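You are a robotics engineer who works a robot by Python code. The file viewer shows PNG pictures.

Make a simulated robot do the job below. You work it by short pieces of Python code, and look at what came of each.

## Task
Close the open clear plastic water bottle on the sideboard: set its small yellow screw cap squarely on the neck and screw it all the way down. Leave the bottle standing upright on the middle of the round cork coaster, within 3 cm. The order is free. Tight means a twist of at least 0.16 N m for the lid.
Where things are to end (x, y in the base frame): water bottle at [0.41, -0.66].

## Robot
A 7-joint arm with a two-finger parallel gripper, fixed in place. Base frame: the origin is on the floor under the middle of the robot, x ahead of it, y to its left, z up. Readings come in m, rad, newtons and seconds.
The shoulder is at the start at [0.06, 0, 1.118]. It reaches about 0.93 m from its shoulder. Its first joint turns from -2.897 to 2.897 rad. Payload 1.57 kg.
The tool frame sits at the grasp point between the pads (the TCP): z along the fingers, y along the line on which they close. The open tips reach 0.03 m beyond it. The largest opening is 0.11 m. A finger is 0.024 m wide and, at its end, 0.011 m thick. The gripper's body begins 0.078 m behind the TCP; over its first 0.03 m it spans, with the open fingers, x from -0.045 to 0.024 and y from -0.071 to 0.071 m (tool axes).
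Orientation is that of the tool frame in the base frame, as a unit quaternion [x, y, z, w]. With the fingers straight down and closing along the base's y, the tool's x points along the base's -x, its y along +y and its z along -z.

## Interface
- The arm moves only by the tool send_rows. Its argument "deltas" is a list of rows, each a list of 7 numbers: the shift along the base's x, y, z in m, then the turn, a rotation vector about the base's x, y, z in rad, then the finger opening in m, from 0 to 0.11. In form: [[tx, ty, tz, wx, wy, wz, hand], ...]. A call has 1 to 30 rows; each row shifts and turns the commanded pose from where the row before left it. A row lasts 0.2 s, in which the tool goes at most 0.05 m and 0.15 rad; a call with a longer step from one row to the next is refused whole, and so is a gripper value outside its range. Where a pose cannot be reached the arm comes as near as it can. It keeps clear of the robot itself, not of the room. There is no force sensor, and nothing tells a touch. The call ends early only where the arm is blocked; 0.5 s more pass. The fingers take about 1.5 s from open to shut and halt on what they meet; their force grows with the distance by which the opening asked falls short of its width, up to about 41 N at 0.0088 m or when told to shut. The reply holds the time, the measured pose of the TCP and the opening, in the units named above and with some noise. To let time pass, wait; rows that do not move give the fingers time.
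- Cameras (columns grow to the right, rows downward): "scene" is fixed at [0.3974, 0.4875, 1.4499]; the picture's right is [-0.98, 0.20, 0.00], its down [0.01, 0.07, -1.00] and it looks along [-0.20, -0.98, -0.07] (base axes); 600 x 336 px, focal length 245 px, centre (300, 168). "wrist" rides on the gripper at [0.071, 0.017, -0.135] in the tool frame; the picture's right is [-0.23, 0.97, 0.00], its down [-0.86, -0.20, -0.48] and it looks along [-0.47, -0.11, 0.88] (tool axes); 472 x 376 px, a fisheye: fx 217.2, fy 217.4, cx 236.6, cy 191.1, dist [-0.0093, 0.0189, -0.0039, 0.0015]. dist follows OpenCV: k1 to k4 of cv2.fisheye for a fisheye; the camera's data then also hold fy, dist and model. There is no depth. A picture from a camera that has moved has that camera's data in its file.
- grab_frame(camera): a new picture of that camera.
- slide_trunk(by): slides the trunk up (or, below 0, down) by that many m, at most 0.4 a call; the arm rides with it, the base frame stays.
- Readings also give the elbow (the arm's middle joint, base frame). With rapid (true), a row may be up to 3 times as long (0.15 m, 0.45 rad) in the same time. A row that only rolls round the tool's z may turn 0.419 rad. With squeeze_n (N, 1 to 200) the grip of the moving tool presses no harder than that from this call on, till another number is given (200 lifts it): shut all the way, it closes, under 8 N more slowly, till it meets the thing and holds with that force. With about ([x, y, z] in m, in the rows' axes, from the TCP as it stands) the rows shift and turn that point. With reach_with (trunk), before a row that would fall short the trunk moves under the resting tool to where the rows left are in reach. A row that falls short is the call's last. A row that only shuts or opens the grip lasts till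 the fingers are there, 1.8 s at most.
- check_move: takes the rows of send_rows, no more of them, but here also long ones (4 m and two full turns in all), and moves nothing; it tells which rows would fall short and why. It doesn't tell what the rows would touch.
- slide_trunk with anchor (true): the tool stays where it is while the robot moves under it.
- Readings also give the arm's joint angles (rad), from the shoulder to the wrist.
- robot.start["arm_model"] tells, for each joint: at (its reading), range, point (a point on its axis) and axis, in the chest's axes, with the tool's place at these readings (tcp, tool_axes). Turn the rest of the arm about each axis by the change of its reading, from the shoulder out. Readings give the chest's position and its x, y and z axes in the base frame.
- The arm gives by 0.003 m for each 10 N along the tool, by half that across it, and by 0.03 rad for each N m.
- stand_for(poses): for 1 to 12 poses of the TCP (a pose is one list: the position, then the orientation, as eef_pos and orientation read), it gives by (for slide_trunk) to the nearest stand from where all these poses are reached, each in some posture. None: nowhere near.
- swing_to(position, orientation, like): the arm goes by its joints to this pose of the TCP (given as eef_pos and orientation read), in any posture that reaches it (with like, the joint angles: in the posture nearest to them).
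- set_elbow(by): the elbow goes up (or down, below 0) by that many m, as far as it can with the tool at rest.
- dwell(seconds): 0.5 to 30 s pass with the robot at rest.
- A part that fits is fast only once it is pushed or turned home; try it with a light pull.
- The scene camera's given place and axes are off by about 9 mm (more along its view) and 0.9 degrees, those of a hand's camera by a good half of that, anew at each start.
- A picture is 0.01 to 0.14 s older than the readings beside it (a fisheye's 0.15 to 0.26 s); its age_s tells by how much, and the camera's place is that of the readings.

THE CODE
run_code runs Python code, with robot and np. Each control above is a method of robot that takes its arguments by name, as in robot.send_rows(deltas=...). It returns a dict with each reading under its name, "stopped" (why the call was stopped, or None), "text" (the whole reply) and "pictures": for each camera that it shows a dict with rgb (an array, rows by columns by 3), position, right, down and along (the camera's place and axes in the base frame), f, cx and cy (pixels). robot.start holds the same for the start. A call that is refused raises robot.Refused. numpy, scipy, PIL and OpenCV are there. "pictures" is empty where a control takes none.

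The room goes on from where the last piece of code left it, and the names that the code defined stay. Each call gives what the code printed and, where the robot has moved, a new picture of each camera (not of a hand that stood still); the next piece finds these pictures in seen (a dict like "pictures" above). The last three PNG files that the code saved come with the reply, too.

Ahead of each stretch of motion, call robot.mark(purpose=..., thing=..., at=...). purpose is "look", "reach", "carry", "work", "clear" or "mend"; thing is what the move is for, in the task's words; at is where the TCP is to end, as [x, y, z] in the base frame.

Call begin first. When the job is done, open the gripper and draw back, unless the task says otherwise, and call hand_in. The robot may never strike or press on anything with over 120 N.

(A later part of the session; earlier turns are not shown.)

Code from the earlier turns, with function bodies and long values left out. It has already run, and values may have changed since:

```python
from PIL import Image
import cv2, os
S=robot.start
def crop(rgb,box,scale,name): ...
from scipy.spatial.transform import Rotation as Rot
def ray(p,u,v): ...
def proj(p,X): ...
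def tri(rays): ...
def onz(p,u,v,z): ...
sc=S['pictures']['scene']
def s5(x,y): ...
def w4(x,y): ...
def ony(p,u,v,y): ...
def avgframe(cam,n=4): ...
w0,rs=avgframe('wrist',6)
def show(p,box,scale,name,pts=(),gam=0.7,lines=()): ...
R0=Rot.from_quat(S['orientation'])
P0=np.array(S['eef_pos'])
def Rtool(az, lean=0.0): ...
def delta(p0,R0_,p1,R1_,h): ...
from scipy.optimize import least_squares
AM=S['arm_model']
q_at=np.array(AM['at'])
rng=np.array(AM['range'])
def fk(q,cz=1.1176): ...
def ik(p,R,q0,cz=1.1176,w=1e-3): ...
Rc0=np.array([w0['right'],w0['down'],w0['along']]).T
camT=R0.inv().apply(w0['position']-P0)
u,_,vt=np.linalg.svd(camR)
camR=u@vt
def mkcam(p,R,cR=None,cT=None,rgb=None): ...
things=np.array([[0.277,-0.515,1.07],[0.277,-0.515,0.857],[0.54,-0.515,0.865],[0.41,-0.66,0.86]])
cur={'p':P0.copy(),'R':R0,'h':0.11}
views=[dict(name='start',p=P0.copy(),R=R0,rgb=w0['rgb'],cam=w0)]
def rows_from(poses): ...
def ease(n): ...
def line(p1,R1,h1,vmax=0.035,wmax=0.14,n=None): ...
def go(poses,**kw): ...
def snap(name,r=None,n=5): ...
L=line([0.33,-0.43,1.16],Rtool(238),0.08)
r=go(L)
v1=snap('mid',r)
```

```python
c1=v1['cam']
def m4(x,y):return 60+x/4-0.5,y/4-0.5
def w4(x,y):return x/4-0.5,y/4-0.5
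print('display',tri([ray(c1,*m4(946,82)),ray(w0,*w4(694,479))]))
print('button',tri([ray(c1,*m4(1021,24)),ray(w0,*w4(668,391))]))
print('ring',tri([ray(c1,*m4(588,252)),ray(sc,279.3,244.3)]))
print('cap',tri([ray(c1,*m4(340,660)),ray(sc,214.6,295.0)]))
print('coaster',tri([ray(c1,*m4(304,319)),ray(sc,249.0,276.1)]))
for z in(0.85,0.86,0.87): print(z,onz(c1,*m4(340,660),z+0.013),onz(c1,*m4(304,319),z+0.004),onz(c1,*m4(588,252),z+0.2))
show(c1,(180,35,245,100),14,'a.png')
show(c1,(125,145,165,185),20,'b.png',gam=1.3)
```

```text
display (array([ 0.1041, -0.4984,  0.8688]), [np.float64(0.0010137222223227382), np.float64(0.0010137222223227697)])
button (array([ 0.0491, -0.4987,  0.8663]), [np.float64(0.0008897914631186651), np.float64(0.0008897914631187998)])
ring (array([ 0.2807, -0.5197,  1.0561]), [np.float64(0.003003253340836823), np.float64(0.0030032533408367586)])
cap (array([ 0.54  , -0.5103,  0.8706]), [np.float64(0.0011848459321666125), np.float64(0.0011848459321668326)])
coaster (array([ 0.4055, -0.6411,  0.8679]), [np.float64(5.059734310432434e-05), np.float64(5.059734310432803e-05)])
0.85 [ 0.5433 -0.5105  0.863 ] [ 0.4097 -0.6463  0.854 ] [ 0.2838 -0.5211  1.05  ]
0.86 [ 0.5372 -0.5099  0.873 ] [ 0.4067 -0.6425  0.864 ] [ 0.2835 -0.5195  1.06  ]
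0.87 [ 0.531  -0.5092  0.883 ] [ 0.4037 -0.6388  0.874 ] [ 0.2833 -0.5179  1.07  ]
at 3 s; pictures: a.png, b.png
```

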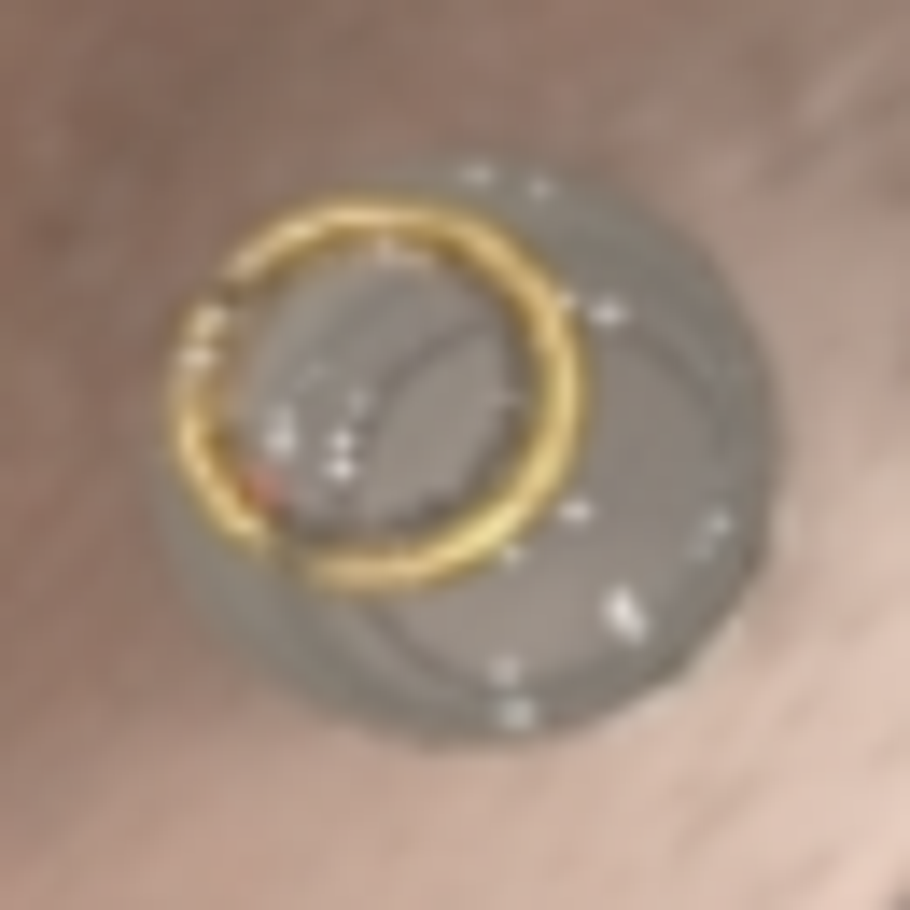

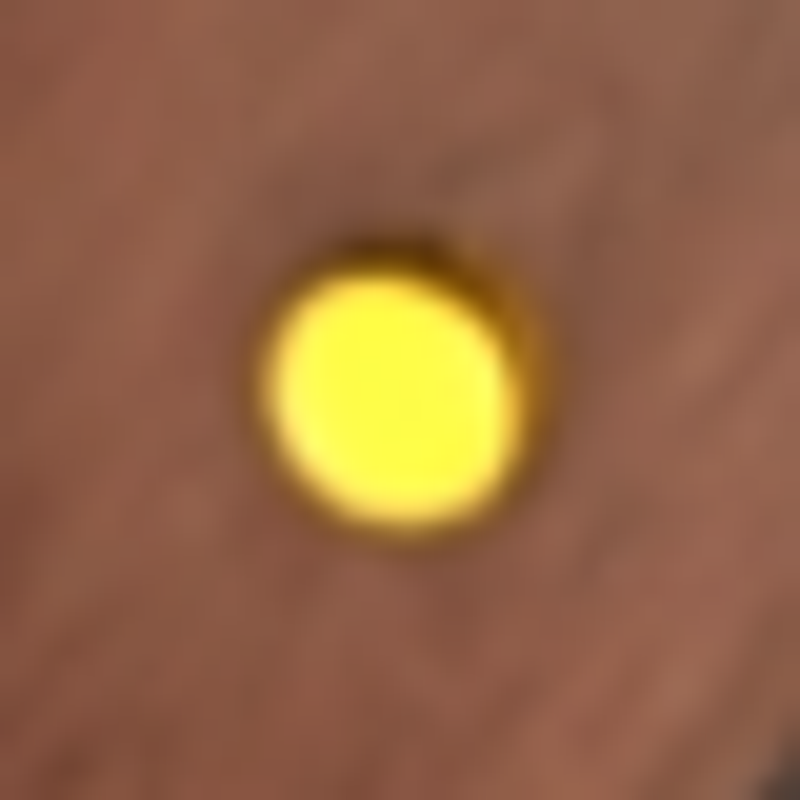

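```python
Rg=Rtool(298,6)
capg=np.array([0.541,-0.511,0.862])
ph=capg-Rg.apply([0,0,0.027+0.05])
L=line(ph,Rg,0.056)
print(ph,len(L),robot.check_move(deltas=rows_from(L))['text'])
r=go(L)
v2=snap('hover',r)
show(v2['cam'],(170,100,310,240),8,'a.png',proj(v2['cam'],[capg+[0,0,0.007]]),gam=0.8)
```

```text
[ 0.5372 -0.5039  0.9386] 11 every row is in reach
stopped None t 5.7 pos [0.5384, -0.5029, 0.9364] err mm [ 1.1786  0.9934 -2.1782] rot err [ 0.0026  0.0005 -0.0011] open 0.0604 q [0.789, 1.173, -0.065, 0.661, 0.098, 1.274, -2.943] chest [0.0006, 0.0007, 1.1176]
hover pose from cam [ 0.5378 -0.5008  0.9352] [ 0.8559 -0.5148  0.0426  0.0261]
at 6 s; pictures: scene, wrist, a.png
```

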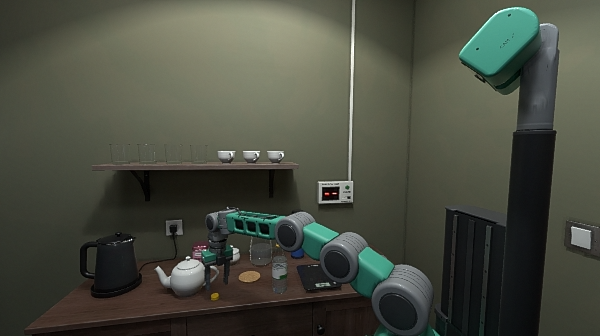

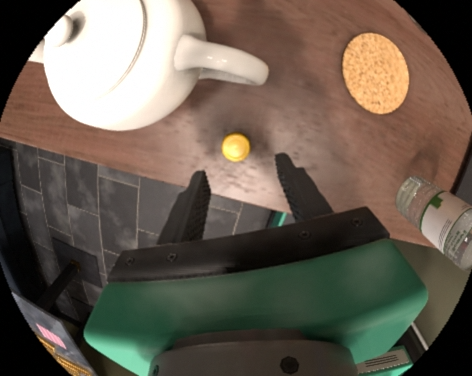

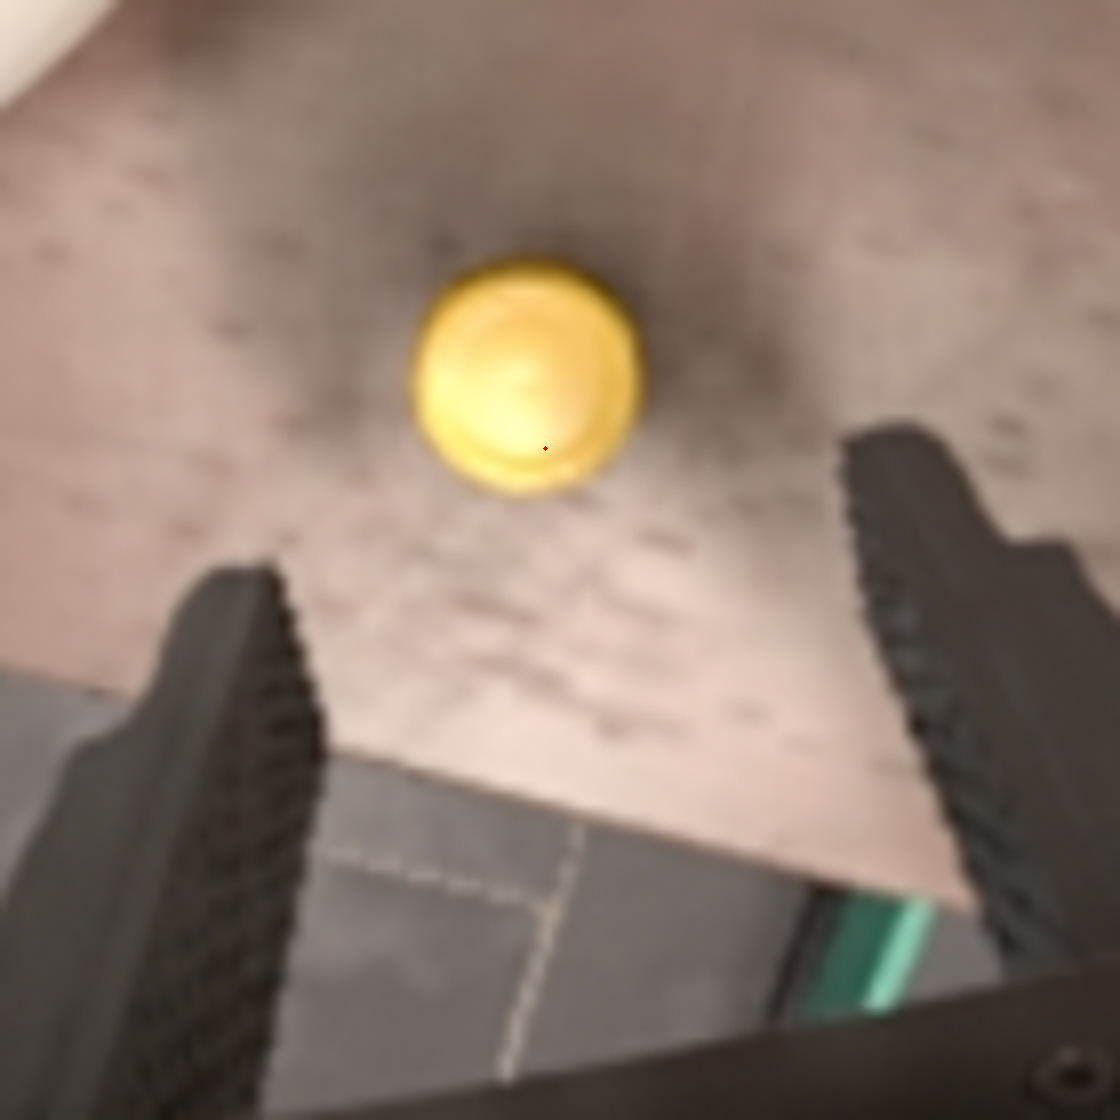

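```python
for i in range(5):
    rr=robot.grab_frame(camera='wrist');c=rr['pictures']['wrist']
    M=np.array([c['right'],c['down'],c['along']]).T;R=Rot.from_matrix(M@camR.T)
    print(c['position'],c['position']-R.apply(camT),(R*Rg.inv()).as_rotvec())
print(r['text'])
print(fk(np.array(r['joint angles']))[0])
def topview(c,z,x0,x1,y0,y1,res=0.001):
    xs=np.arange(x0,x1,res);ys=np.arange(y1,y0,-res);X,Y=np.meshgrid(xs,ys)
    uv=proj(c,np.c_[X.ravel(),Y.ravel(),np.full(X.size,z)]).reshape(*X.shape,2).astype(np.float32)
    return cv2.remap(c['rgb'].astype(np.float32),uv[...,0],uv[...,1],cv2.INTER_CUBIC)
def sv(im,name,gam=0.7): Image.fromarray((255*(np.clip(im,0,255)/255)**gam).astype(np.uint8)).save(name)
sv(np.vstack([topview(v['cam'],0.852,-0.1,0.8,-0.8,-0.4) for v in views]),'a.png')
sv(np.vstack([topview(v['cam'],0.0,-0.4,1.2,-0.5,0.4,0.002) for v in views]),'b.png')
```

```text
[ 0.5503 -0.5604  1.0766] [ 0.5378 -0.5008  0.9352] [ 0.0038  0.0029 -0.0009]
[ 0.5503 -0.5604  1.0766] [ 0.5378 -0.5008  0.9352] [ 0.0038  0.0029 -0.0009]
[ 0.5503 -0.5604  1.0766] [ 0.5378 -0.5008  0.9352] [ 0.0038  0.0029 -0.0009]
[ 0.5503 -0.5604  1.0766] [ 0.5378 -0.5008  0.9352] [ 0.0038  0.0029 -0.0009]
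[ 0.5503 -0.5604  1.0766] [ 0.5378 -0.5008  0.9352] [ 0.0038  0.0029 -0.0009]
time_s: 5.7
eef_pos: [0.5384, -0.5029, 0.9364]
orientation: [0.856, -0.515, 0.044, 0.026]
opening: 0.0604
joint angles: [0.789, 1.173, -0.065, 0.661, 0.098, 1.274, -2.943]
elbow: [0.2697, -0.2156, 1.2145]
joints allow a turn about the tool's z of: [5.934, 0.0]
trunk travel left (down, up): [-0.525, 0.065]
chest position: [0.0006, 0.0007, 1.1176]
chest axes: [[1.0, 0.0, 0.0], [0.0, 1.0, 0.0], [0.0, 0.0, 1.0]]
[ 0.5395 -0.5019  0.9366]
at 6 s; pictures: a.png, b.png
```

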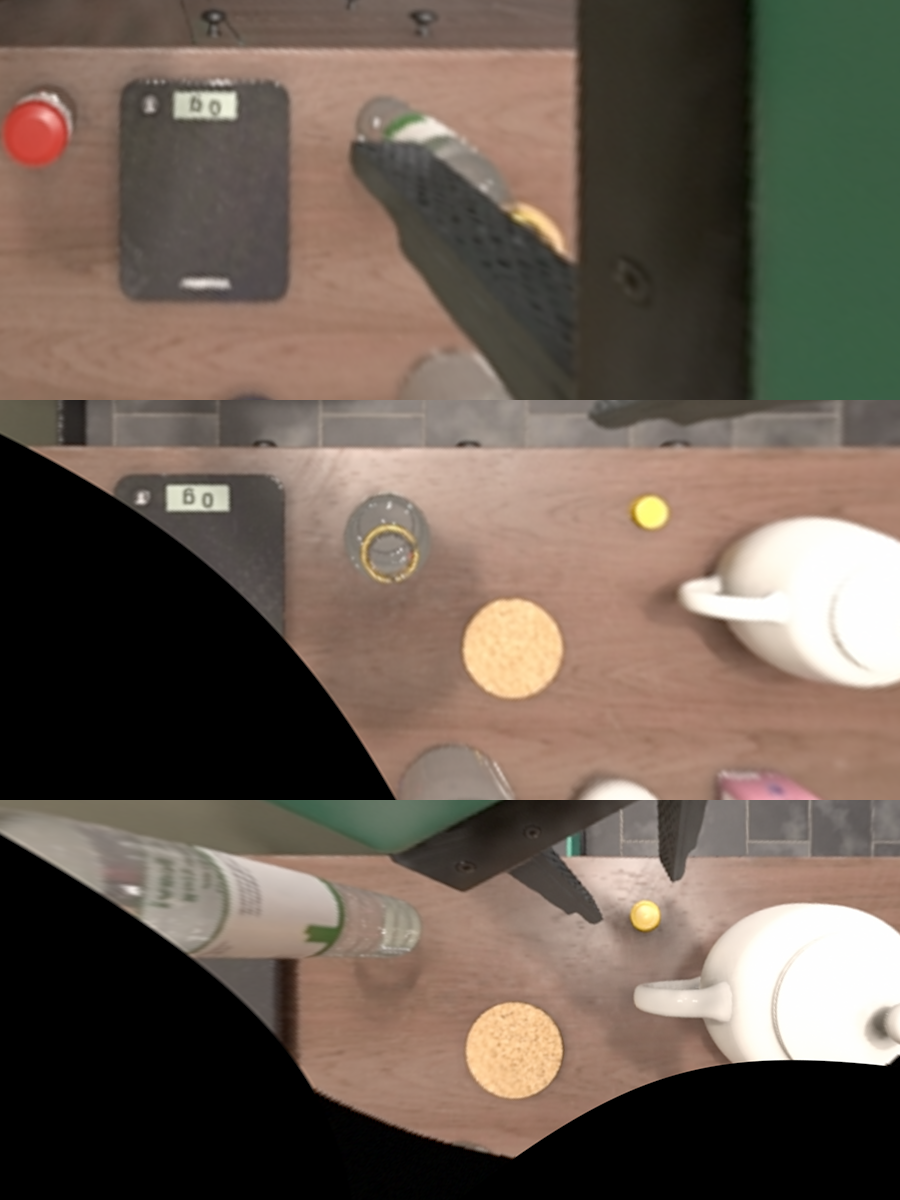

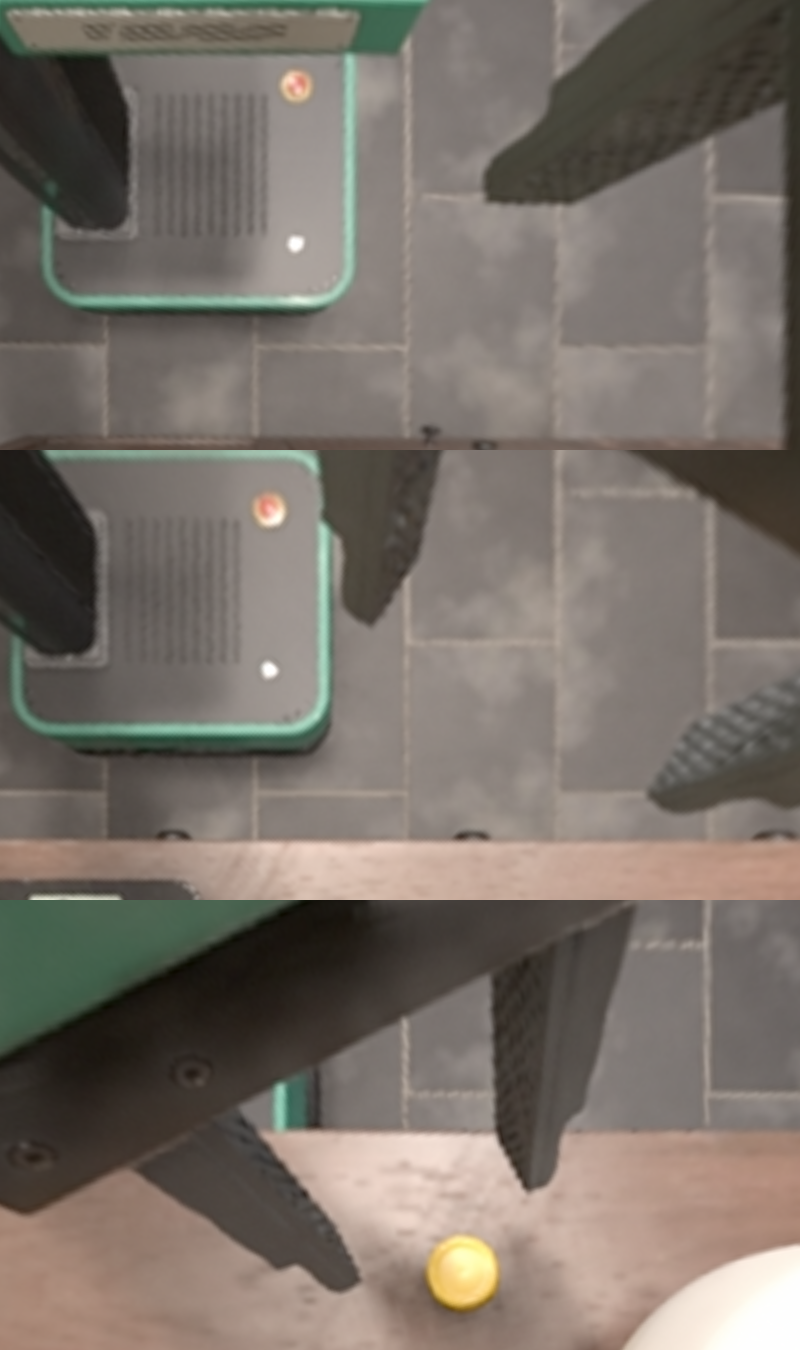

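```python
from scipy.ndimage import map_coordinates, gaussian_filter1d, gaussian_filter
def samp(img,uv): return map_coordinates(img,[uv[:,1],uv[:,0]],order=3,mode='nearest')
def edge_circle(c,img,C,rad,win,n=48,sign=-1,angs=None):
    out=[]
    for a in (np.linspace(0,2*np.pi,n,endpoint=False) if angs is None else angs):
        rs_=np.linspace(rad-win,rad+win,81)
        uv=proj(c,np.array(C)+np.outer(rs_,[np.cos(a),np.sin(a),0]))
        g_=gaussian_filter1d(samp(img,uv),2,order=1)*sign
        out.append(uv[np.argmax(g_[3:-3])+3])
    return np.array(out)
def edge_line(c,img,A,B,nrm,win,n=12,mode='ridge'):
    out=[]
    for s in np.linspace(0,1,n):
        X=np.array(A)*(1-s)+np.array(B)*s;t=np.linspace(-win,win,81)
        d=(np.array(B)-np.array(A));d/=np.linalg.norm(d)
        prof=np.mean([samp(img,proj(c,X+d*e+np.outer(t,nrm))) for e in np.linspace(-win/2,win/2,5)],0)
        g_={'ridge':gaussian_filter1d(prof,2),'up':gaussian_filter1d(prof,2,order=1),'down':-gaussian_filter1d(prof,2,order=1)}[mode]
        out.append(proj(c,X+t[np.argmax(g_[3:-3])+3]*np.array(nrm))[0])
    return np.array(out)
cams=[v['cam'] for v in views]
red=[c['rgb'][...,0] for c in cams]
obs=[]  # (kind,id,view,uv)
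obs.append(('circ','coaster',1,edge_circle(cams[1],red[1],[0.413,-0.649,0.852],0.05,0.008)))
obs.append(('circ','coaster',2,edge_circle(cams[2],red[2],[0.4145,-0.6505,0.852],0.048,0.008)))
obs.append(('circ','cap',1,edge_circle(cams[1],cams[1]['rgb'][...,1],onz(cams[1],144.2,164.4,0.865),0.0145,0.005)))
obs.append(('circ','cap',2,edge_circle(cams[2],cams[2]['rgb'][...,1],onz(cams[2],235.5,147,0.865),0.0145,0.004)))
obs.append(('ly','edge',1,edge_line(cams[1],red[1],[0.0,-0.447,0.852],[0.75,-0.447,0.852],[0,1,0],0.006,24,'down')))
obs.append(('ly','edge',2,np.vstack([edge_line(cams[2],red[2],[0.5,-0.456,0.852],[0.545,-0.456,0.852],[0,1,0],0.005,5,'down'),edge_line(cams[2],red[2],[0.61,-0.456,0.852],[0.78,-0.456,0.852],[0,1,0],0.005,12,'down')])))
def fl(vi,name,A,B,n=8):
    nrm=[1,0,0] if name[0]=='x' else [0,1,0]
    obs.append(('f'+name[0],name,vi,edge_line(cams[vi],red[vi],list(A)+[0],list(B)+[0],nrm,0.02,n)))
fl(0,'x1',(0.415,0.25),(0.415,-0.42));fl(0,'x2',(0.715,-0.05),(0.715,-0.42));fl(0,'x3',(1.017,0.05),(1.017,-0.42));fl(0,'x0',(0.112,-0.26),(0.112,-0.44),4);fl(0,'y0',(0.15,-0.295),(0.38,-0.295),5);fl(0,'y0',(0.75,-0.295),(0.98,-0.295),5);fl(0,'y0',(-0.38,-0.29),(-0.22,-0.29),4)
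fl(1,'x1',(0.415,0.05),(0.415,-0.35));fl(1,'x2',(0.715,0.35),(0.715,-0.35));fl(1,'x3',(1.022,0.25),(1.022,-0.05),5);fl(1,'x0',(0.112,-0.23),(0.112,-0.35),3);fl(1,'y0',(0.15,-0.287),(0.38,-0.287),5);fl(1,'y1',(0.45,0.015),(0.68,0.015),5);fl(1,'y1',(1.05,0.015),(1.18,0.015),3);fl(1,'y2',(0.76,0.315),(0.96,0.315),4);fl(1,'y0',(-0.38,-0.285),(-0.22,-0.285),4)
fl(2,'x1',(0.41,0.14),(0.41,-0.04),4);fl(2,'x3',(1.015,0.38),(1.015,-0.03));fl(2,'y1',(0.44,0.012),(0.56,0.012),4);fl(2,'y1',(1.05,0.012),(1.18,0.012),3);fl(2,'y2',(0.89,0.31),(0.99,0.31),3)
for i in range(3):
    show(cams[i],(0,0,472,300),3,'abc'[i]+'.png',np.vstack([o[3] for o in obs if o[2]==i]))
```

```text
at 6 s; pictures: a.png, b.png, c.png
```

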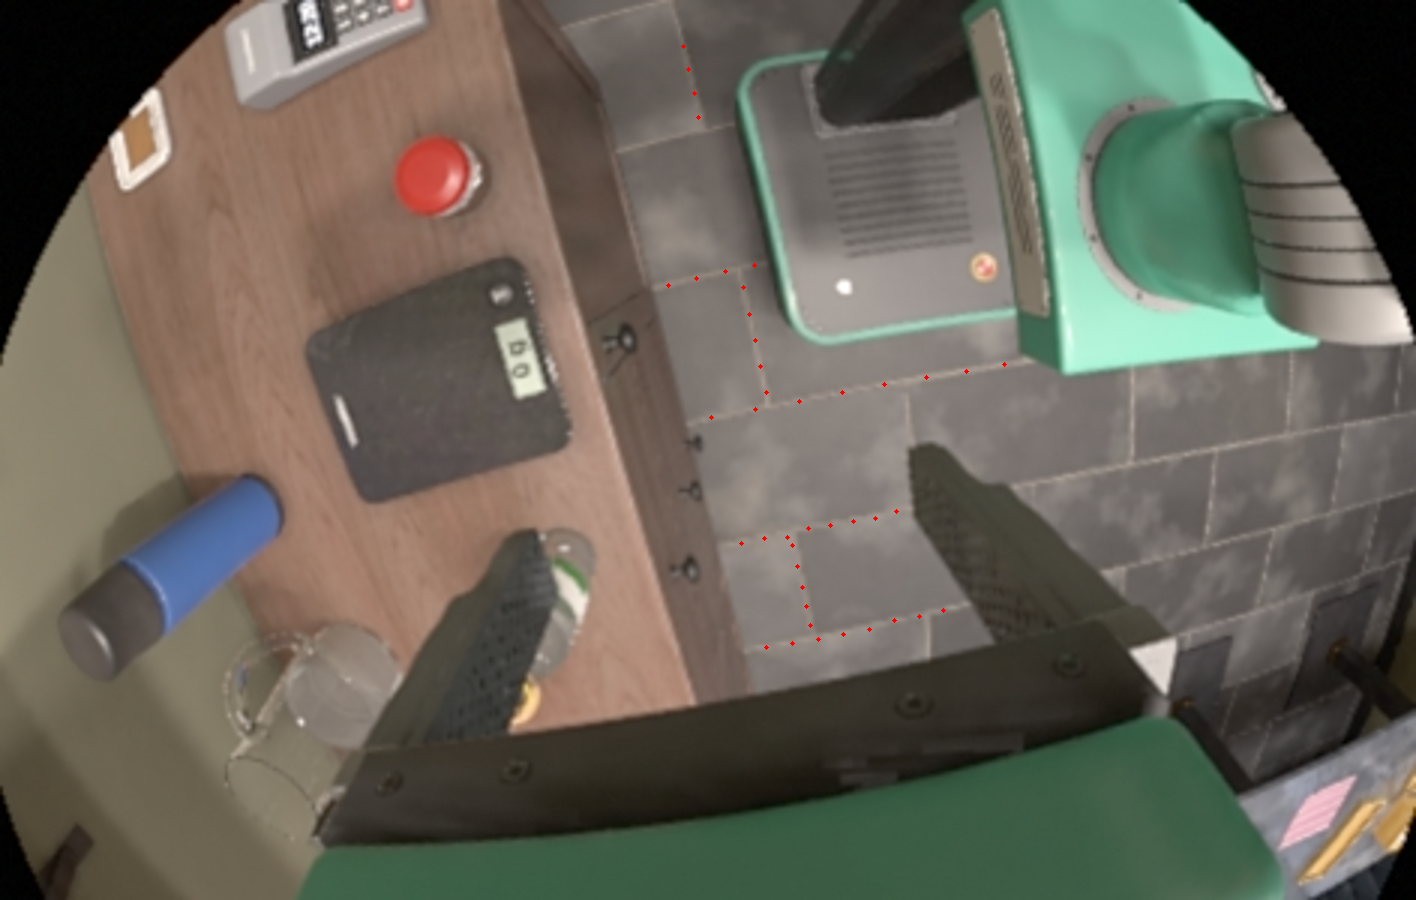

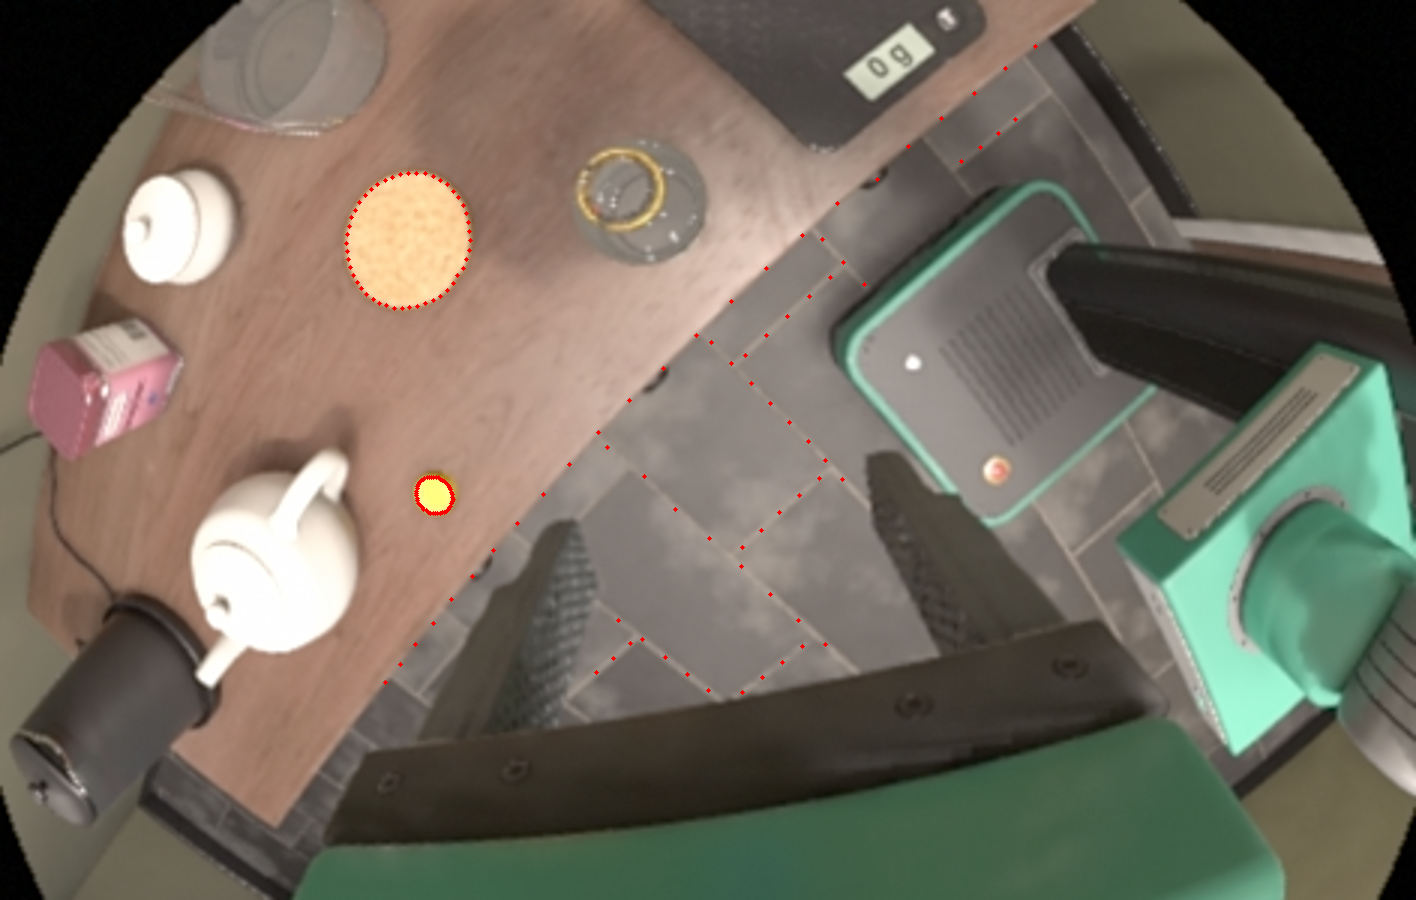

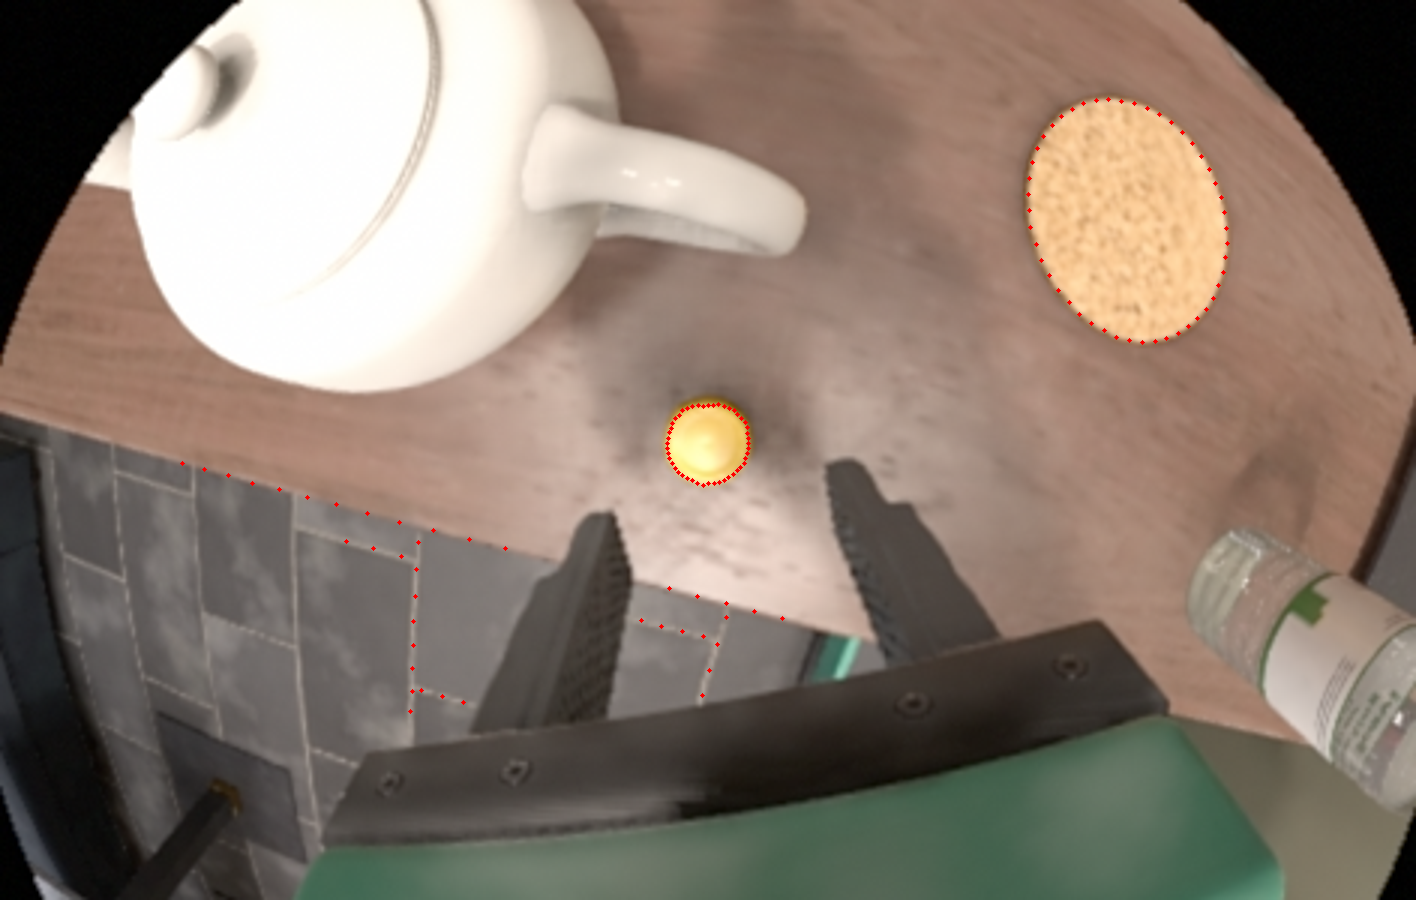

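```python
camT=np.array([0.071,0.017,-0.135])
for v in views:
    c=v['cam'];M=np.array([c['right'],c['down'],c['along']]).T
    v['R']=Rot.from_matrix(M@camR.T);v['p']=c['position']-v['R'].apply(camT)
def cent(img,uv,rad,thr=0.5):
    y,x=np.mgrid[:img.shape[0],:img.shape[1]];m=np.hypot(x-uv[0],y-uv[1])<rad
    lo=np.percentile(img[m],10);hi=np.percentile(img[m],95);w=np.clip((img-lo)/(hi-lo)-0.3,0,0.4)*m
    return np.array([(w*x).sum(),(w*y).sum()])/w.sum()
ptobs=[('led',0,cent(red[0],(281,95.3),6)),('led',1,cent(red[1],(304,120.5),6)),
       ('estop',0,cent(red[0],(327.5,88.7),8)),('estop',1,cent(red[1],(331.7,156.3),8)),
       ('btn',0,cent(red[0],(166.7,97.3),6)),('btn',1,cent(red[1],(315,5.7),5.5))]
# display centre from its corners
ptobs+=[('disp',0,np.array(w4(694.5,478.5))),('disp',1,np.array(m4(945.5,82)))]
fing=[(0.1102,[(178.4,176.1),(185.2,197.8),(302.5,149.1),(304.2,171.2)]),
      (0.0604,[(203.5,169.8),(210.5,191.4),(274.5,154.5),None]),
      (0.0845,[m4(525,692),m4(556,780),m4(917,607),m4(921,697)])]
par=dict(dr=np.zeros(3),dt=np.zeros(3),coaster=np.array([0.413,-0.65,0.855,0.048]),cap=np.array([0.545,-0.513,0.865,0.0145]),edge=np.array([-0.45,0.0]),
  x0=np.array([0.112]),x1=np.array([0.415]),x2=np.array([0.715]),x3=np.array([1.017]),y0=np.array([-0.29]),y1=np.array([0.012]),y2=np.array([0.312]),fyaw=np.zeros(1),
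  led=np.array([0.19,-0.12,0.2]),estop=np.array([0.19,0.12,0.2]),btn=np.array([0.049,-0.499,0.866]),disp=np.array([0.104,-0.498,0.867]),fw=np.array([0.012,0.0]),
  v0=np.zeros(6),v1=np.zeros(6),v2=np.zeros(6))
def pack(par): return np.concatenate([par[k] for k in par])
def unpack(x,par):
    o={};i=0
    for k in par:n=len(par[k]);o[k]=x[i:i+n];i+=n
    return o
def rays(c,uv):
    xd=(uv[:,0]-c['cx'])/c['f'];yd=(uv[:,1]-c['cy'])/c['fy'];td=np.hypot(xd,yd);k=c['dist'];t=td
    for _ in range(12): t=td/(1+k[0]*t**2+k[1]*t**4+k[2]*t**6+k[3]*t**8)
    return np.outer(xd/td*np.sin(t),c['right'])+np.outer(yd/td*np.sin(t),c['down'])+np.outer(np.cos(t),c['along'])
def plane(c,uv,z):
    d=rays(c,uv);s=(z-c['position'][2])/d[:,2];return c['position']+d*s[:,None],s
def calcam(P,i):
    cR=Rot.from_rotvec(P['dr']).as_matrix()@camR;cT=camT+P['dt']
    if i is None:return mkcam(np.zeros(3),Rot.identity(),cR,cT)
    e=P.get('v%d'%i,np.zeros(6));v=views[i]
    return mkcam(v['p']+e[:3],Rot.from_rotvec(e[3:])*v['R'],cR,cT,v['rgb'])
def resid(x,usef=True):
    P=unpack(x,par);cs=[calcam(P,i) for i in range(len(views))];R_=[]
    for kind,name,i,uv in obs:
        c=cs[i];p=P[name];wt=min(1,np.sqrt(10/len(uv)))/0.3
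        if kind=='circ':
            X,s=plane(c,uv,p[2]);rr=np.hypot(X[:,0]-p[0],X[:,1]-p[1])-p[3]
            e=rr*217/s;R_.append((e-0.8*e.mean())*wt)
        elif kind=='ly':
            X,s=plane(c,uv,P['coaster'][2]-0.005);R_.append((X[:,1]-p[0]-p[1]*(X[:,0]-0.5))*217/s*wt)
        elif kind=='fx':
            X,s=plane(c,uv,0);R_.append((X[:,0]-p[0]+P['fyaw'][0]*X[:,1])*217/s*wt)
        elif kind=='fy':
            X,s=plane(c,uv,0);R_.append((X[:,1]-p[0]-P['fyaw'][0]*X[:,0])*217/s*wt)
    for name,i,uv in ptobs: R_.append((proj(cs[i],P[name])[0]-uv)/0.3)
    if usef:
        c=calcam(P,None)
        for op,L in fing:
            for uv,(sx,sy) in zip(L,[(1,-1),(-1,-1),(1,1),(-1,1)]):
                if uv is not None:R_.append((proj(c,[sx*P['fw'][0],sy*(op/2+P['fw'][1]),0.03])[0]-uv)/0.8)
    R_+= [P['dr']/0.008,P['dt']/0.004,(P['fw']-[0.012,0])/0.0007]
    for k in P:
        if k[0]=='v' and k[1:].isdigit(): R_+=[P[k][:3]/0.0007,P[k][3:]/0.0015]
    return np.concatenate(R_)
for usef in(False,True):
    sol=least_squares(resid,pack(par),args=(usef,),loss='soft_l1',x_scale=0.001)
    P=unpack(sol.x,par);sd=unpack(np.sqrt(np.diag(np.linalg.inv(sol.jac.T@sol.jac))),par)
    print('usef',usef,'rms',np.sqrt(np.mean(sol.fun**2)))
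    for k in('dr','dt','coaster','cap','edge','fw','disp','btn','v0','v1','v2'):print(k,P[k],sd[k])
```

```text
usef False rms 0.7310525068697691
dr [-0.0046  0.0002  0.004 ] [0.0023 0.0022 0.0074]
dt [ 0.0047 -0.0025 -0.004 ] [0.002  0.0024 0.0055]
coaster [ 0.4112 -0.6558  0.8482  0.0499] [0.0029 0.002  0.0057 0.0006]
cap [ 0.5484 -0.5174  0.8555  0.0147] [0.002  0.0017 0.0056 0.0005]
edge [-0.4527 -0.0062] [0.0013 0.0074]
fw [ 0.012 -0.   ] [0.0007 0.0007]
disp [ 0.0985 -0.5017  0.8623] [0.002  0.003  0.0058]
btn [ 0.044  -0.5009  0.865 ] [0.0022 0.0033 0.0059]
v0 [-0.      0.     -0.0002  0.0021  0.0012  0.0017] [0.0007 0.0007 0.0007 0.0023 0.0018 0.0018]
v1 [-0.     -0.0001 -0.0003 -0.0007 -0.0004 -0.0009] [0.0007 0.0006 0.0007 0.0015 0.0013 0.0014]
v2 [ 0.      0.0001  0.0008  0.0028  0.0003 -0.0005] [0.0007 0.0007 0.0011 0.0028 0.0014 0.0013]
usef True rms 0.737423194969052
dr [-0.0054  0.0012 -0.0004] [0.0023 0.0018 0.0031]
dt [ 0.004  -0.0045 -0.0075] [0.0012 0.0006 0.0025]
coaster [ 0.413  -0.655   0.8525  0.0498] [0.001  0.0013 0.0023 0.0006]
cap [ 0.5493 -0.5163  0.8596  0.0147] [0.0008 0.0011 0.0023 0.0005]
edge [-0.452  -0.0018] [0.001  0.0031]
fw [0.011  0.0007] [0.0003 0.0007]
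disp [ 0.0995 -0.5029  0.8652] [0.0014 0.0014 0.0027]
btn [ 0.045  -0.5024  0.8681] [0.0016 0.0015 0.0027]
v0 [ 0.      0.0001 -0.0002  0.0021  0.0015  0.0019] [0.0007 0.0007 0.0007 0.0023 0.0019 0.0018]
v1 [-0.0001  0.0001 -0.0003 -0.0004 -0.0003 -0.0006] [0.0007 0.0006 0.0007 0.0013 0.0013 0.0013]
v2 [ 0.0001 -0.0003  0.001   0.0033 -0.0001 -0.0003] [0.0007 0.0007 0.0012 0.0028 0.0014 0.0013]
at 6 s; pictures: none, as the robot has not moved
```

```python
par=P
def snap(name,r=None,n=5):
    c,_=avgframe('wrist',n)
    M=np.array([c['right'],c['down'],c['along']]).T
    R=Rot.from_matrix(M@camR.T);p=c['position']-R.apply(camT)
    v=dict(name=name,p=p,R=R,rgb=c['rgb'],cam=c,r=r);views.append(v)
    print(name,len(views)-1,'pose from cam',p,'minus cmd mm',(p-cur['p'])*1000,'rot',(R*cur['R'].inv()).as_rotvec());return v
print(v2['p'],(v2['p']-cur['p'])*1000)
Rg=Rtool(297,6.5)
tip=np.array([0.5493,-0.5163,0.8545])
pg=tip-Rg.apply([0,0,0.0265])
off=v2['p']-cur['p']
pgc=pg-off
L=line(pgc,Rg,0.046,vmax=0.016)
L=[(p,R,h) for (p,R,_),h in zip(L,[0.056,0.052,0.046]+[0.046]*10)]
print(pg,pgc,len(L),robot.check_move(deltas=rows_from(L))['text'])
print(ik(pgc,Rg,np.array(r['joint angles'])))
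```

```text
[ 0.5384 -0.502   0.9352] [ 1.2084  1.9064 -3.4067]
[ 0.5479 -0.5136  0.8808] [ 0.5467 -0.5155  0.8842] 6 every row is in reach
(array([ 0.7919,  1.3591, -0.1027,  0.5164,  0.1116,  1.2587, -2.942 ]), np.float64(9.262650445356165e-06))
at 6 s; pictures: scene, wrist
```

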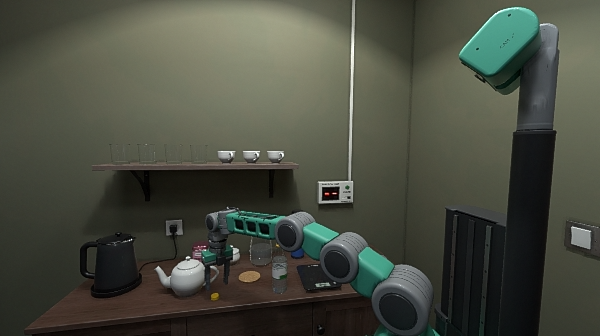

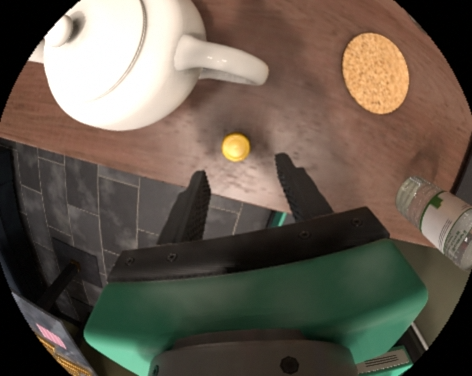

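```python
robot.mark(purpose='reach',thing='yellow screw cap',at=[float(x) for x in pg])
r=go(L)
v3=snap('grasp',r)
def circ(C,rad,n=60,R=None):
    a=np.linspace(0,2*np.pi,n+1);X=np.c_[rad*np.cos(a),rad*np.sin(a),0*a]
    return np.array(C)+(X if R is None else R.apply(X))
c3=calcam(P,3)
show(c3,(185,125,305,225),9,'a.png',lines=[proj(c3,circ(P['cap'][:3],0.0147))],gam=0.7)
```

```text
stopped None t 7.4 pos [0.5448, -0.5151, 0.8832] err mm [-1.9297  0.4335 -1.0363] rot err [-0.004  -0.0016 -0.0036] open 0.0461 q [0.791, 1.326, -0.079, 0.546, 0.108, 1.234, -2.936] chest [0.0006, 0.0006, 1.1176]
grasp 3 pose from cam [ 0.5454 -0.5149  0.8824] minus cmd mm [-1.2946  0.6106 -1.8226] rot [-0.0021  0.0003 -0.002 ]
at 7 s; pictures: scene, wrist, a.png
```

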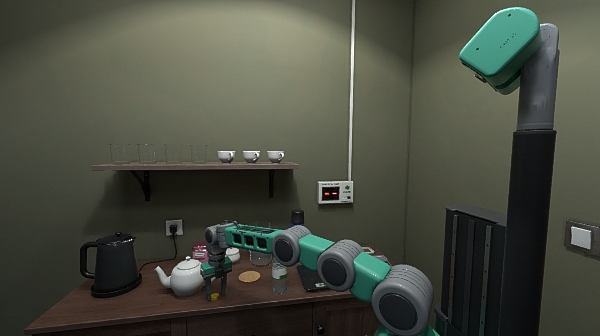

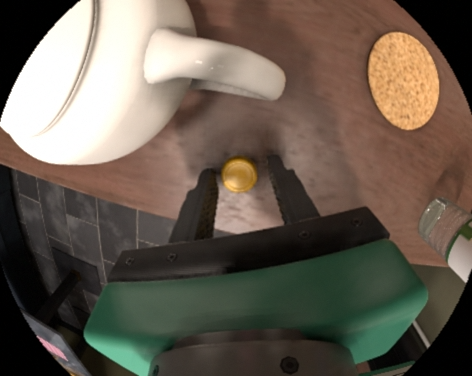

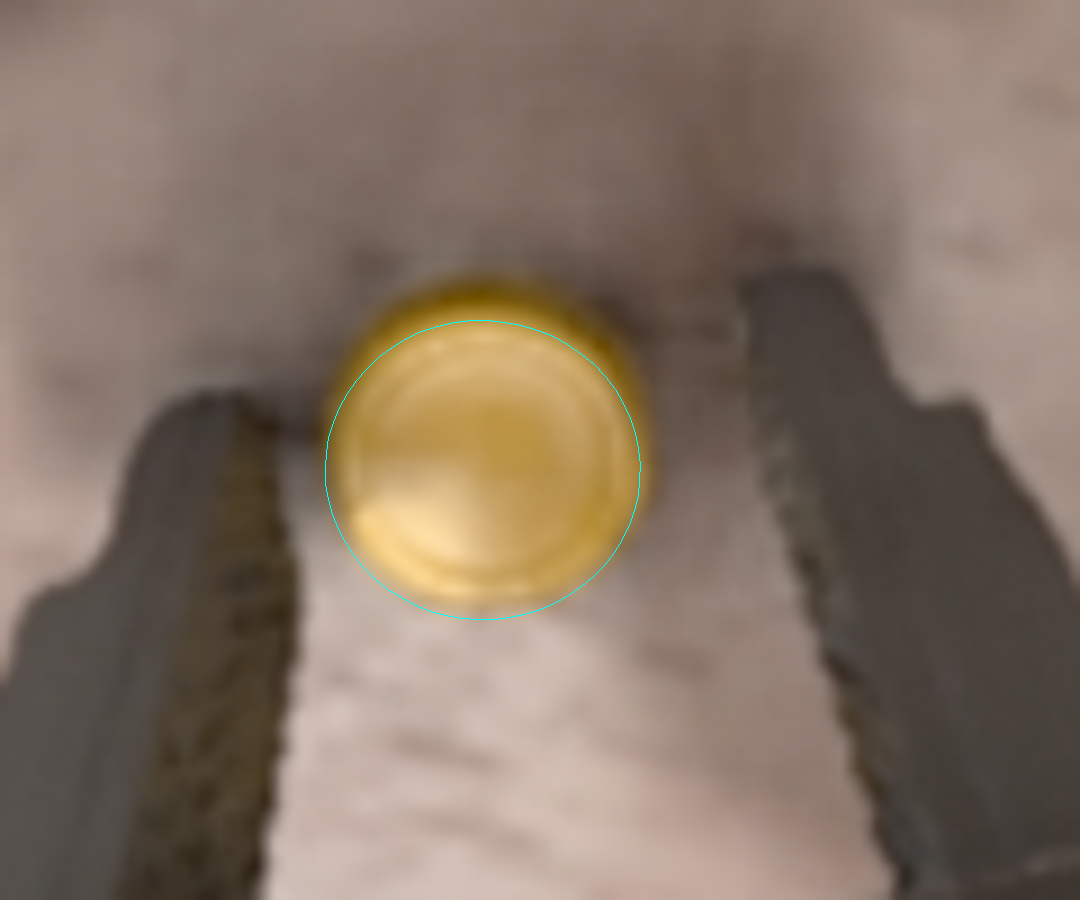

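```python
def add_std(i,edges,floors,coaster=True):
    c=calcam(P,i);im=c['rgb'][...,0];zt=P['coaster'][2]-0.005
    if coaster: obs.append(('circ','coaster',i,edge_circle(c,im,P['coaster'][:3],P['coaster'][3],0.005)))
    if edges: obs.append(('ly','edge',i,np.vstack([edge_line(c,im,[a,P['edge'][0],zt],[b,P['edge'][0],zt],[0,1,0],0.005,n,'down') for a,b,n in edges])))
    for name,a,b,n in floors:
        k=P[name][0]
        A,B,nrm=([k,a,0],[k,b,0],[1,0,0]) if name[0]=='x' else ([a,k,0],[b,k,0],[0,1,0])
        obs.append(('f'+name[0],name,i,edge_line(c,im,A,B,nrm,0.02,n)))
add_std(3,[(0.52,0.55,4),(0.605,0.74,10)],[('x3',0.15,0.4,5),('y2',0.93,0.99,2)])
obs.append(('circ','cap',3,edge_circle(c3,c3['rgb'][...,1]-0.5*c3['rgb'][...,2],onz(c3,238.4,175.3,P['cap'][2]),0.0145,0.002)))
show(c3,(0,0,472,300),3,'a.png',np.vstack([o[3] for o in obs if o[2]==3]))
def g9(x,y):return 185+x/9-0.5,125+y/9-0.5
fing.append((0.0461,[g9(243,395),g9(300,590),g9(738,285),None]))
par=dict(P);par['v3']=np.zeros(6)
def refit():
    global P,par,sol
    sol=least_squares(resid,pack(par),loss='soft_l1',x_scale=0.001)
    P=unpack(sol.x,par);sd=unpack(np.sqrt(np.diag(np.linalg.inv(sol.jac.T@sol.jac))),par);par=dict(P)
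    print('rms',np.sqrt(np.mean(sol.fun**2)))
    for k in P:
        if k in('dr','dt','coaster','cap','edge','fw','ring') or k[0]=='v':print(k,P[k],sd[k])
refit()
Rt=Rot.from_rotvec(P['v3'][3:])*v3['R'];pt=v3['p']+P['v3'][:3]
print('cap top in tool',Rt.inv().apply(P['cap'][:3]-pt),'tip z',(pt+Rt.apply([0,0,0.03]))[2],'corner',(pt+Rt.apply([-0.011,0,0.03]))[2])
```

```text
rms 1.0661640029119803
dr [-0.0046  0.0007  0.0009] [0.0016 0.0016 0.0029]
dt [ 0.0052 -0.0041 -0.0099] [0.0011 0.0005 0.0023]
coaster [ 0.4124 -0.6563  0.854   0.0501] [0.0008 0.0011 0.0021 0.0004]
cap [ 0.5495 -0.5175  0.8602  0.0148] [0.0006 0.0009 0.0021 0.0004]
edge [-0.4531 -0.0025] [0.0008 0.0029]
fw [0.0111 0.0013] [0.0003 0.0006]
v0 [ 0.      0.0001 -0.0002  0.0021  0.0015  0.0019] [0.0007 0.0007 0.0007 0.0021 0.0017 0.0018]
v1 [-0.0002  0.0002 -0.0008 -0.0007  0.     -0.0004] [0.0007 0.0006 0.0009 0.0013 0.0012 0.0011]
v2 [-0.0001 -0.0007  0.0006  0.0021  0.0005 -0.0006] [0.0005 0.0006 0.0006 0.0015 0.0012 0.0011]
v3 [ 0.0002  0.0002  0.0004  0.0006 -0.0005 -0.    ] [0.0005 0.0006 0.0007 0.0014 0.0012 0.0011]
cap top in tool [ 0.0016 -0.0021  0.023 ] tip z 0.8530430701450431 corner 0.8517818818692787
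at 7 s; pictures: a.png
```

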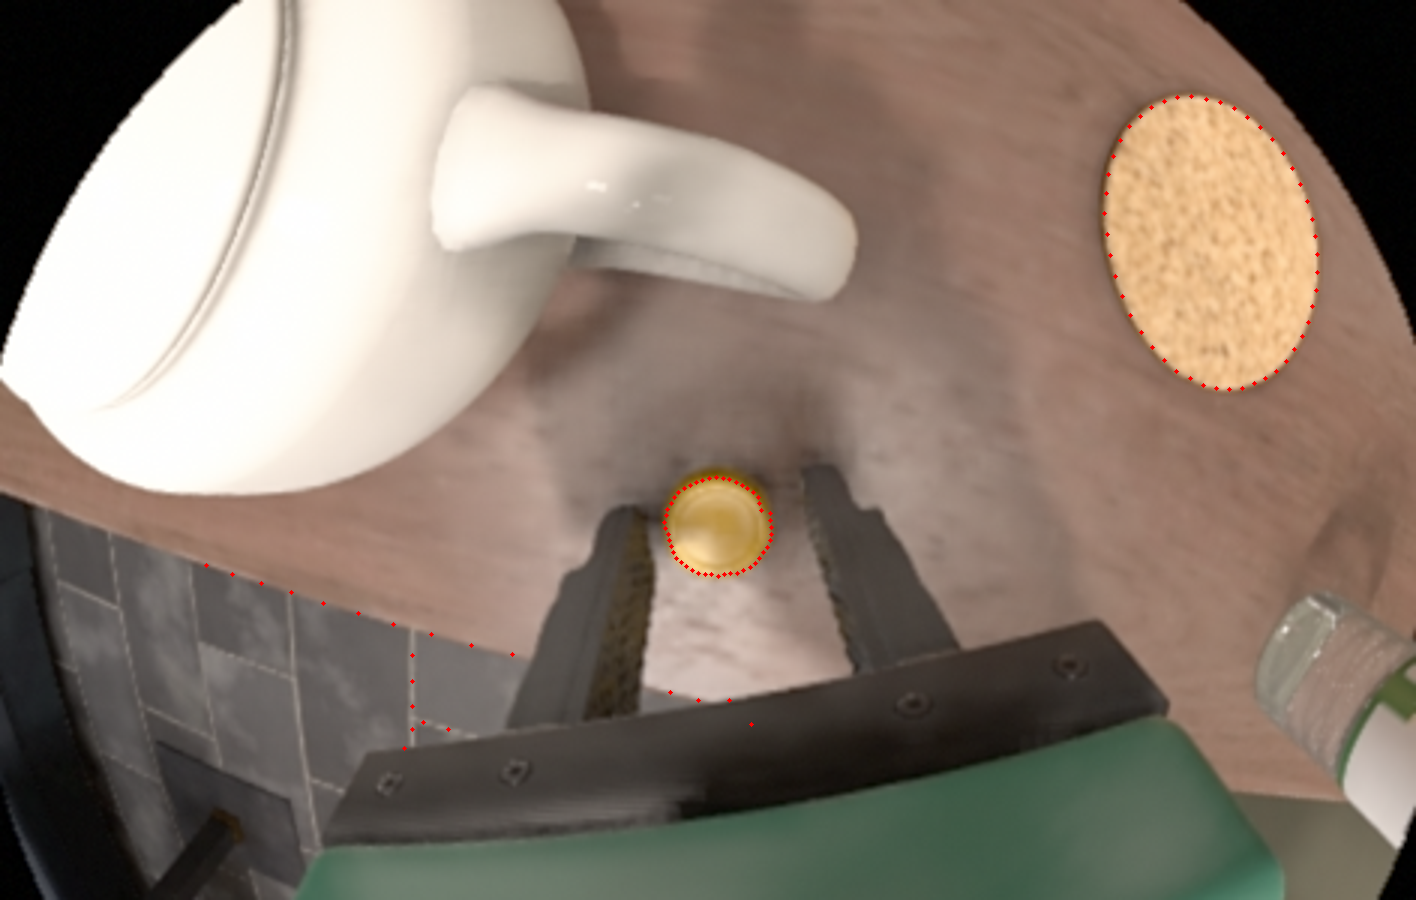

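```python
# drop points that fell on the gripper body
for j,o in enumerate(obs):
    if o[2]==3 and o[0]!='circ':
        uv=o[3];keep=uv[:,1]<(250-(uv[:,0]-123)*0.145-4);obs[j]=(o[0],o[1],o[2],uv[keep])
obs=[o for o in obs if len(o[3])]
refit()
Rt=Rot.from_rotvec(P['v3'][3:])*v3['R'];pt=v3['p']+P['v3'][:3]
ct=Rt.inv().apply(P['cap'][:3]-[0,0,0.005]-pt);print('cap mid in tool',ct)
d=Rt.apply([ct[0],ct[1],0]);d[2]=-0.002
print(d)
p1=cur['p']+d
r=go([(p1,Rg,0.04),(p1,Rg,0.04),(p1,Rg,0.0)])
v4=snap('closed',r)
c4=calcam(P,4)
show(c4,(185,125,305,225),9,'a.png',lines=[proj(c4,circ(P['cap'][:3],0.0148))],gam=0.7)
```

```text
rms 0.7175400918900048
dr [-0.0046  0.0008  0.001 ] [0.0016 0.0016 0.0029]
dt [ 0.0052 -0.0041 -0.0099] [0.0011 0.0005 0.0023]
coaster [ 0.4124 -0.6563  0.854   0.0501] [0.0008 0.0011 0.0021 0.0004]
cap [ 0.5495 -0.5175  0.8601  0.0149] [0.0006 0.0009 0.0021 0.0004]
edge [-0.4531 -0.0025] [0.0008 0.0029]
fw [0.0111 0.0013] [0.0003 0.0006]
v0 [ 0.      0.0001 -0.0002  0.0021  0.0014  0.002 ] [0.0007 0.0007 0.0007 0.0021 0.0017 0.0018]
v1 [-0.0002  0.0002 -0.0008 -0.0006  0.     -0.0003] [0.0007 0.0006 0.0009 0.0013 0.0012 0.0011]
v2 [-0.     -0.0007  0.0006  0.0021  0.0006 -0.0005] [0.0005 0.0006 0.0006 0.0016 0.0013 0.001 ]
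v3 [ 0.0002  0.0002  0.0004  0.0006 -0.0007 -0.0002] [0.0005 0.0006 0.0007 0.0014 0.0012 0.0011]
cap mid in tool [ 0.001  -0.0021  0.028 ]
[ 0.0024  0.0001 -0.002 ]
stopped None t 8.6 pos [0.549, -0.514, 0.881] err mm [-0.0963  1.462  -1.2363] rot err [-0.004  -0.0016 -0.0036] open 0.0302 q [0.787, 1.36, -0.093, 0.513, 0.115, 1.251, -2.937] chest [0.0006, 0.0007, 1.1176]
closed 4 pose from cam [ 0.5488 -0.5126  0.8814] minus cmd mm [-0.3359  2.8155 -0.8076] rot [-0.0016 -0.001  -0.0029]
at 9 s; pictures: scene, wrist, a.png
```

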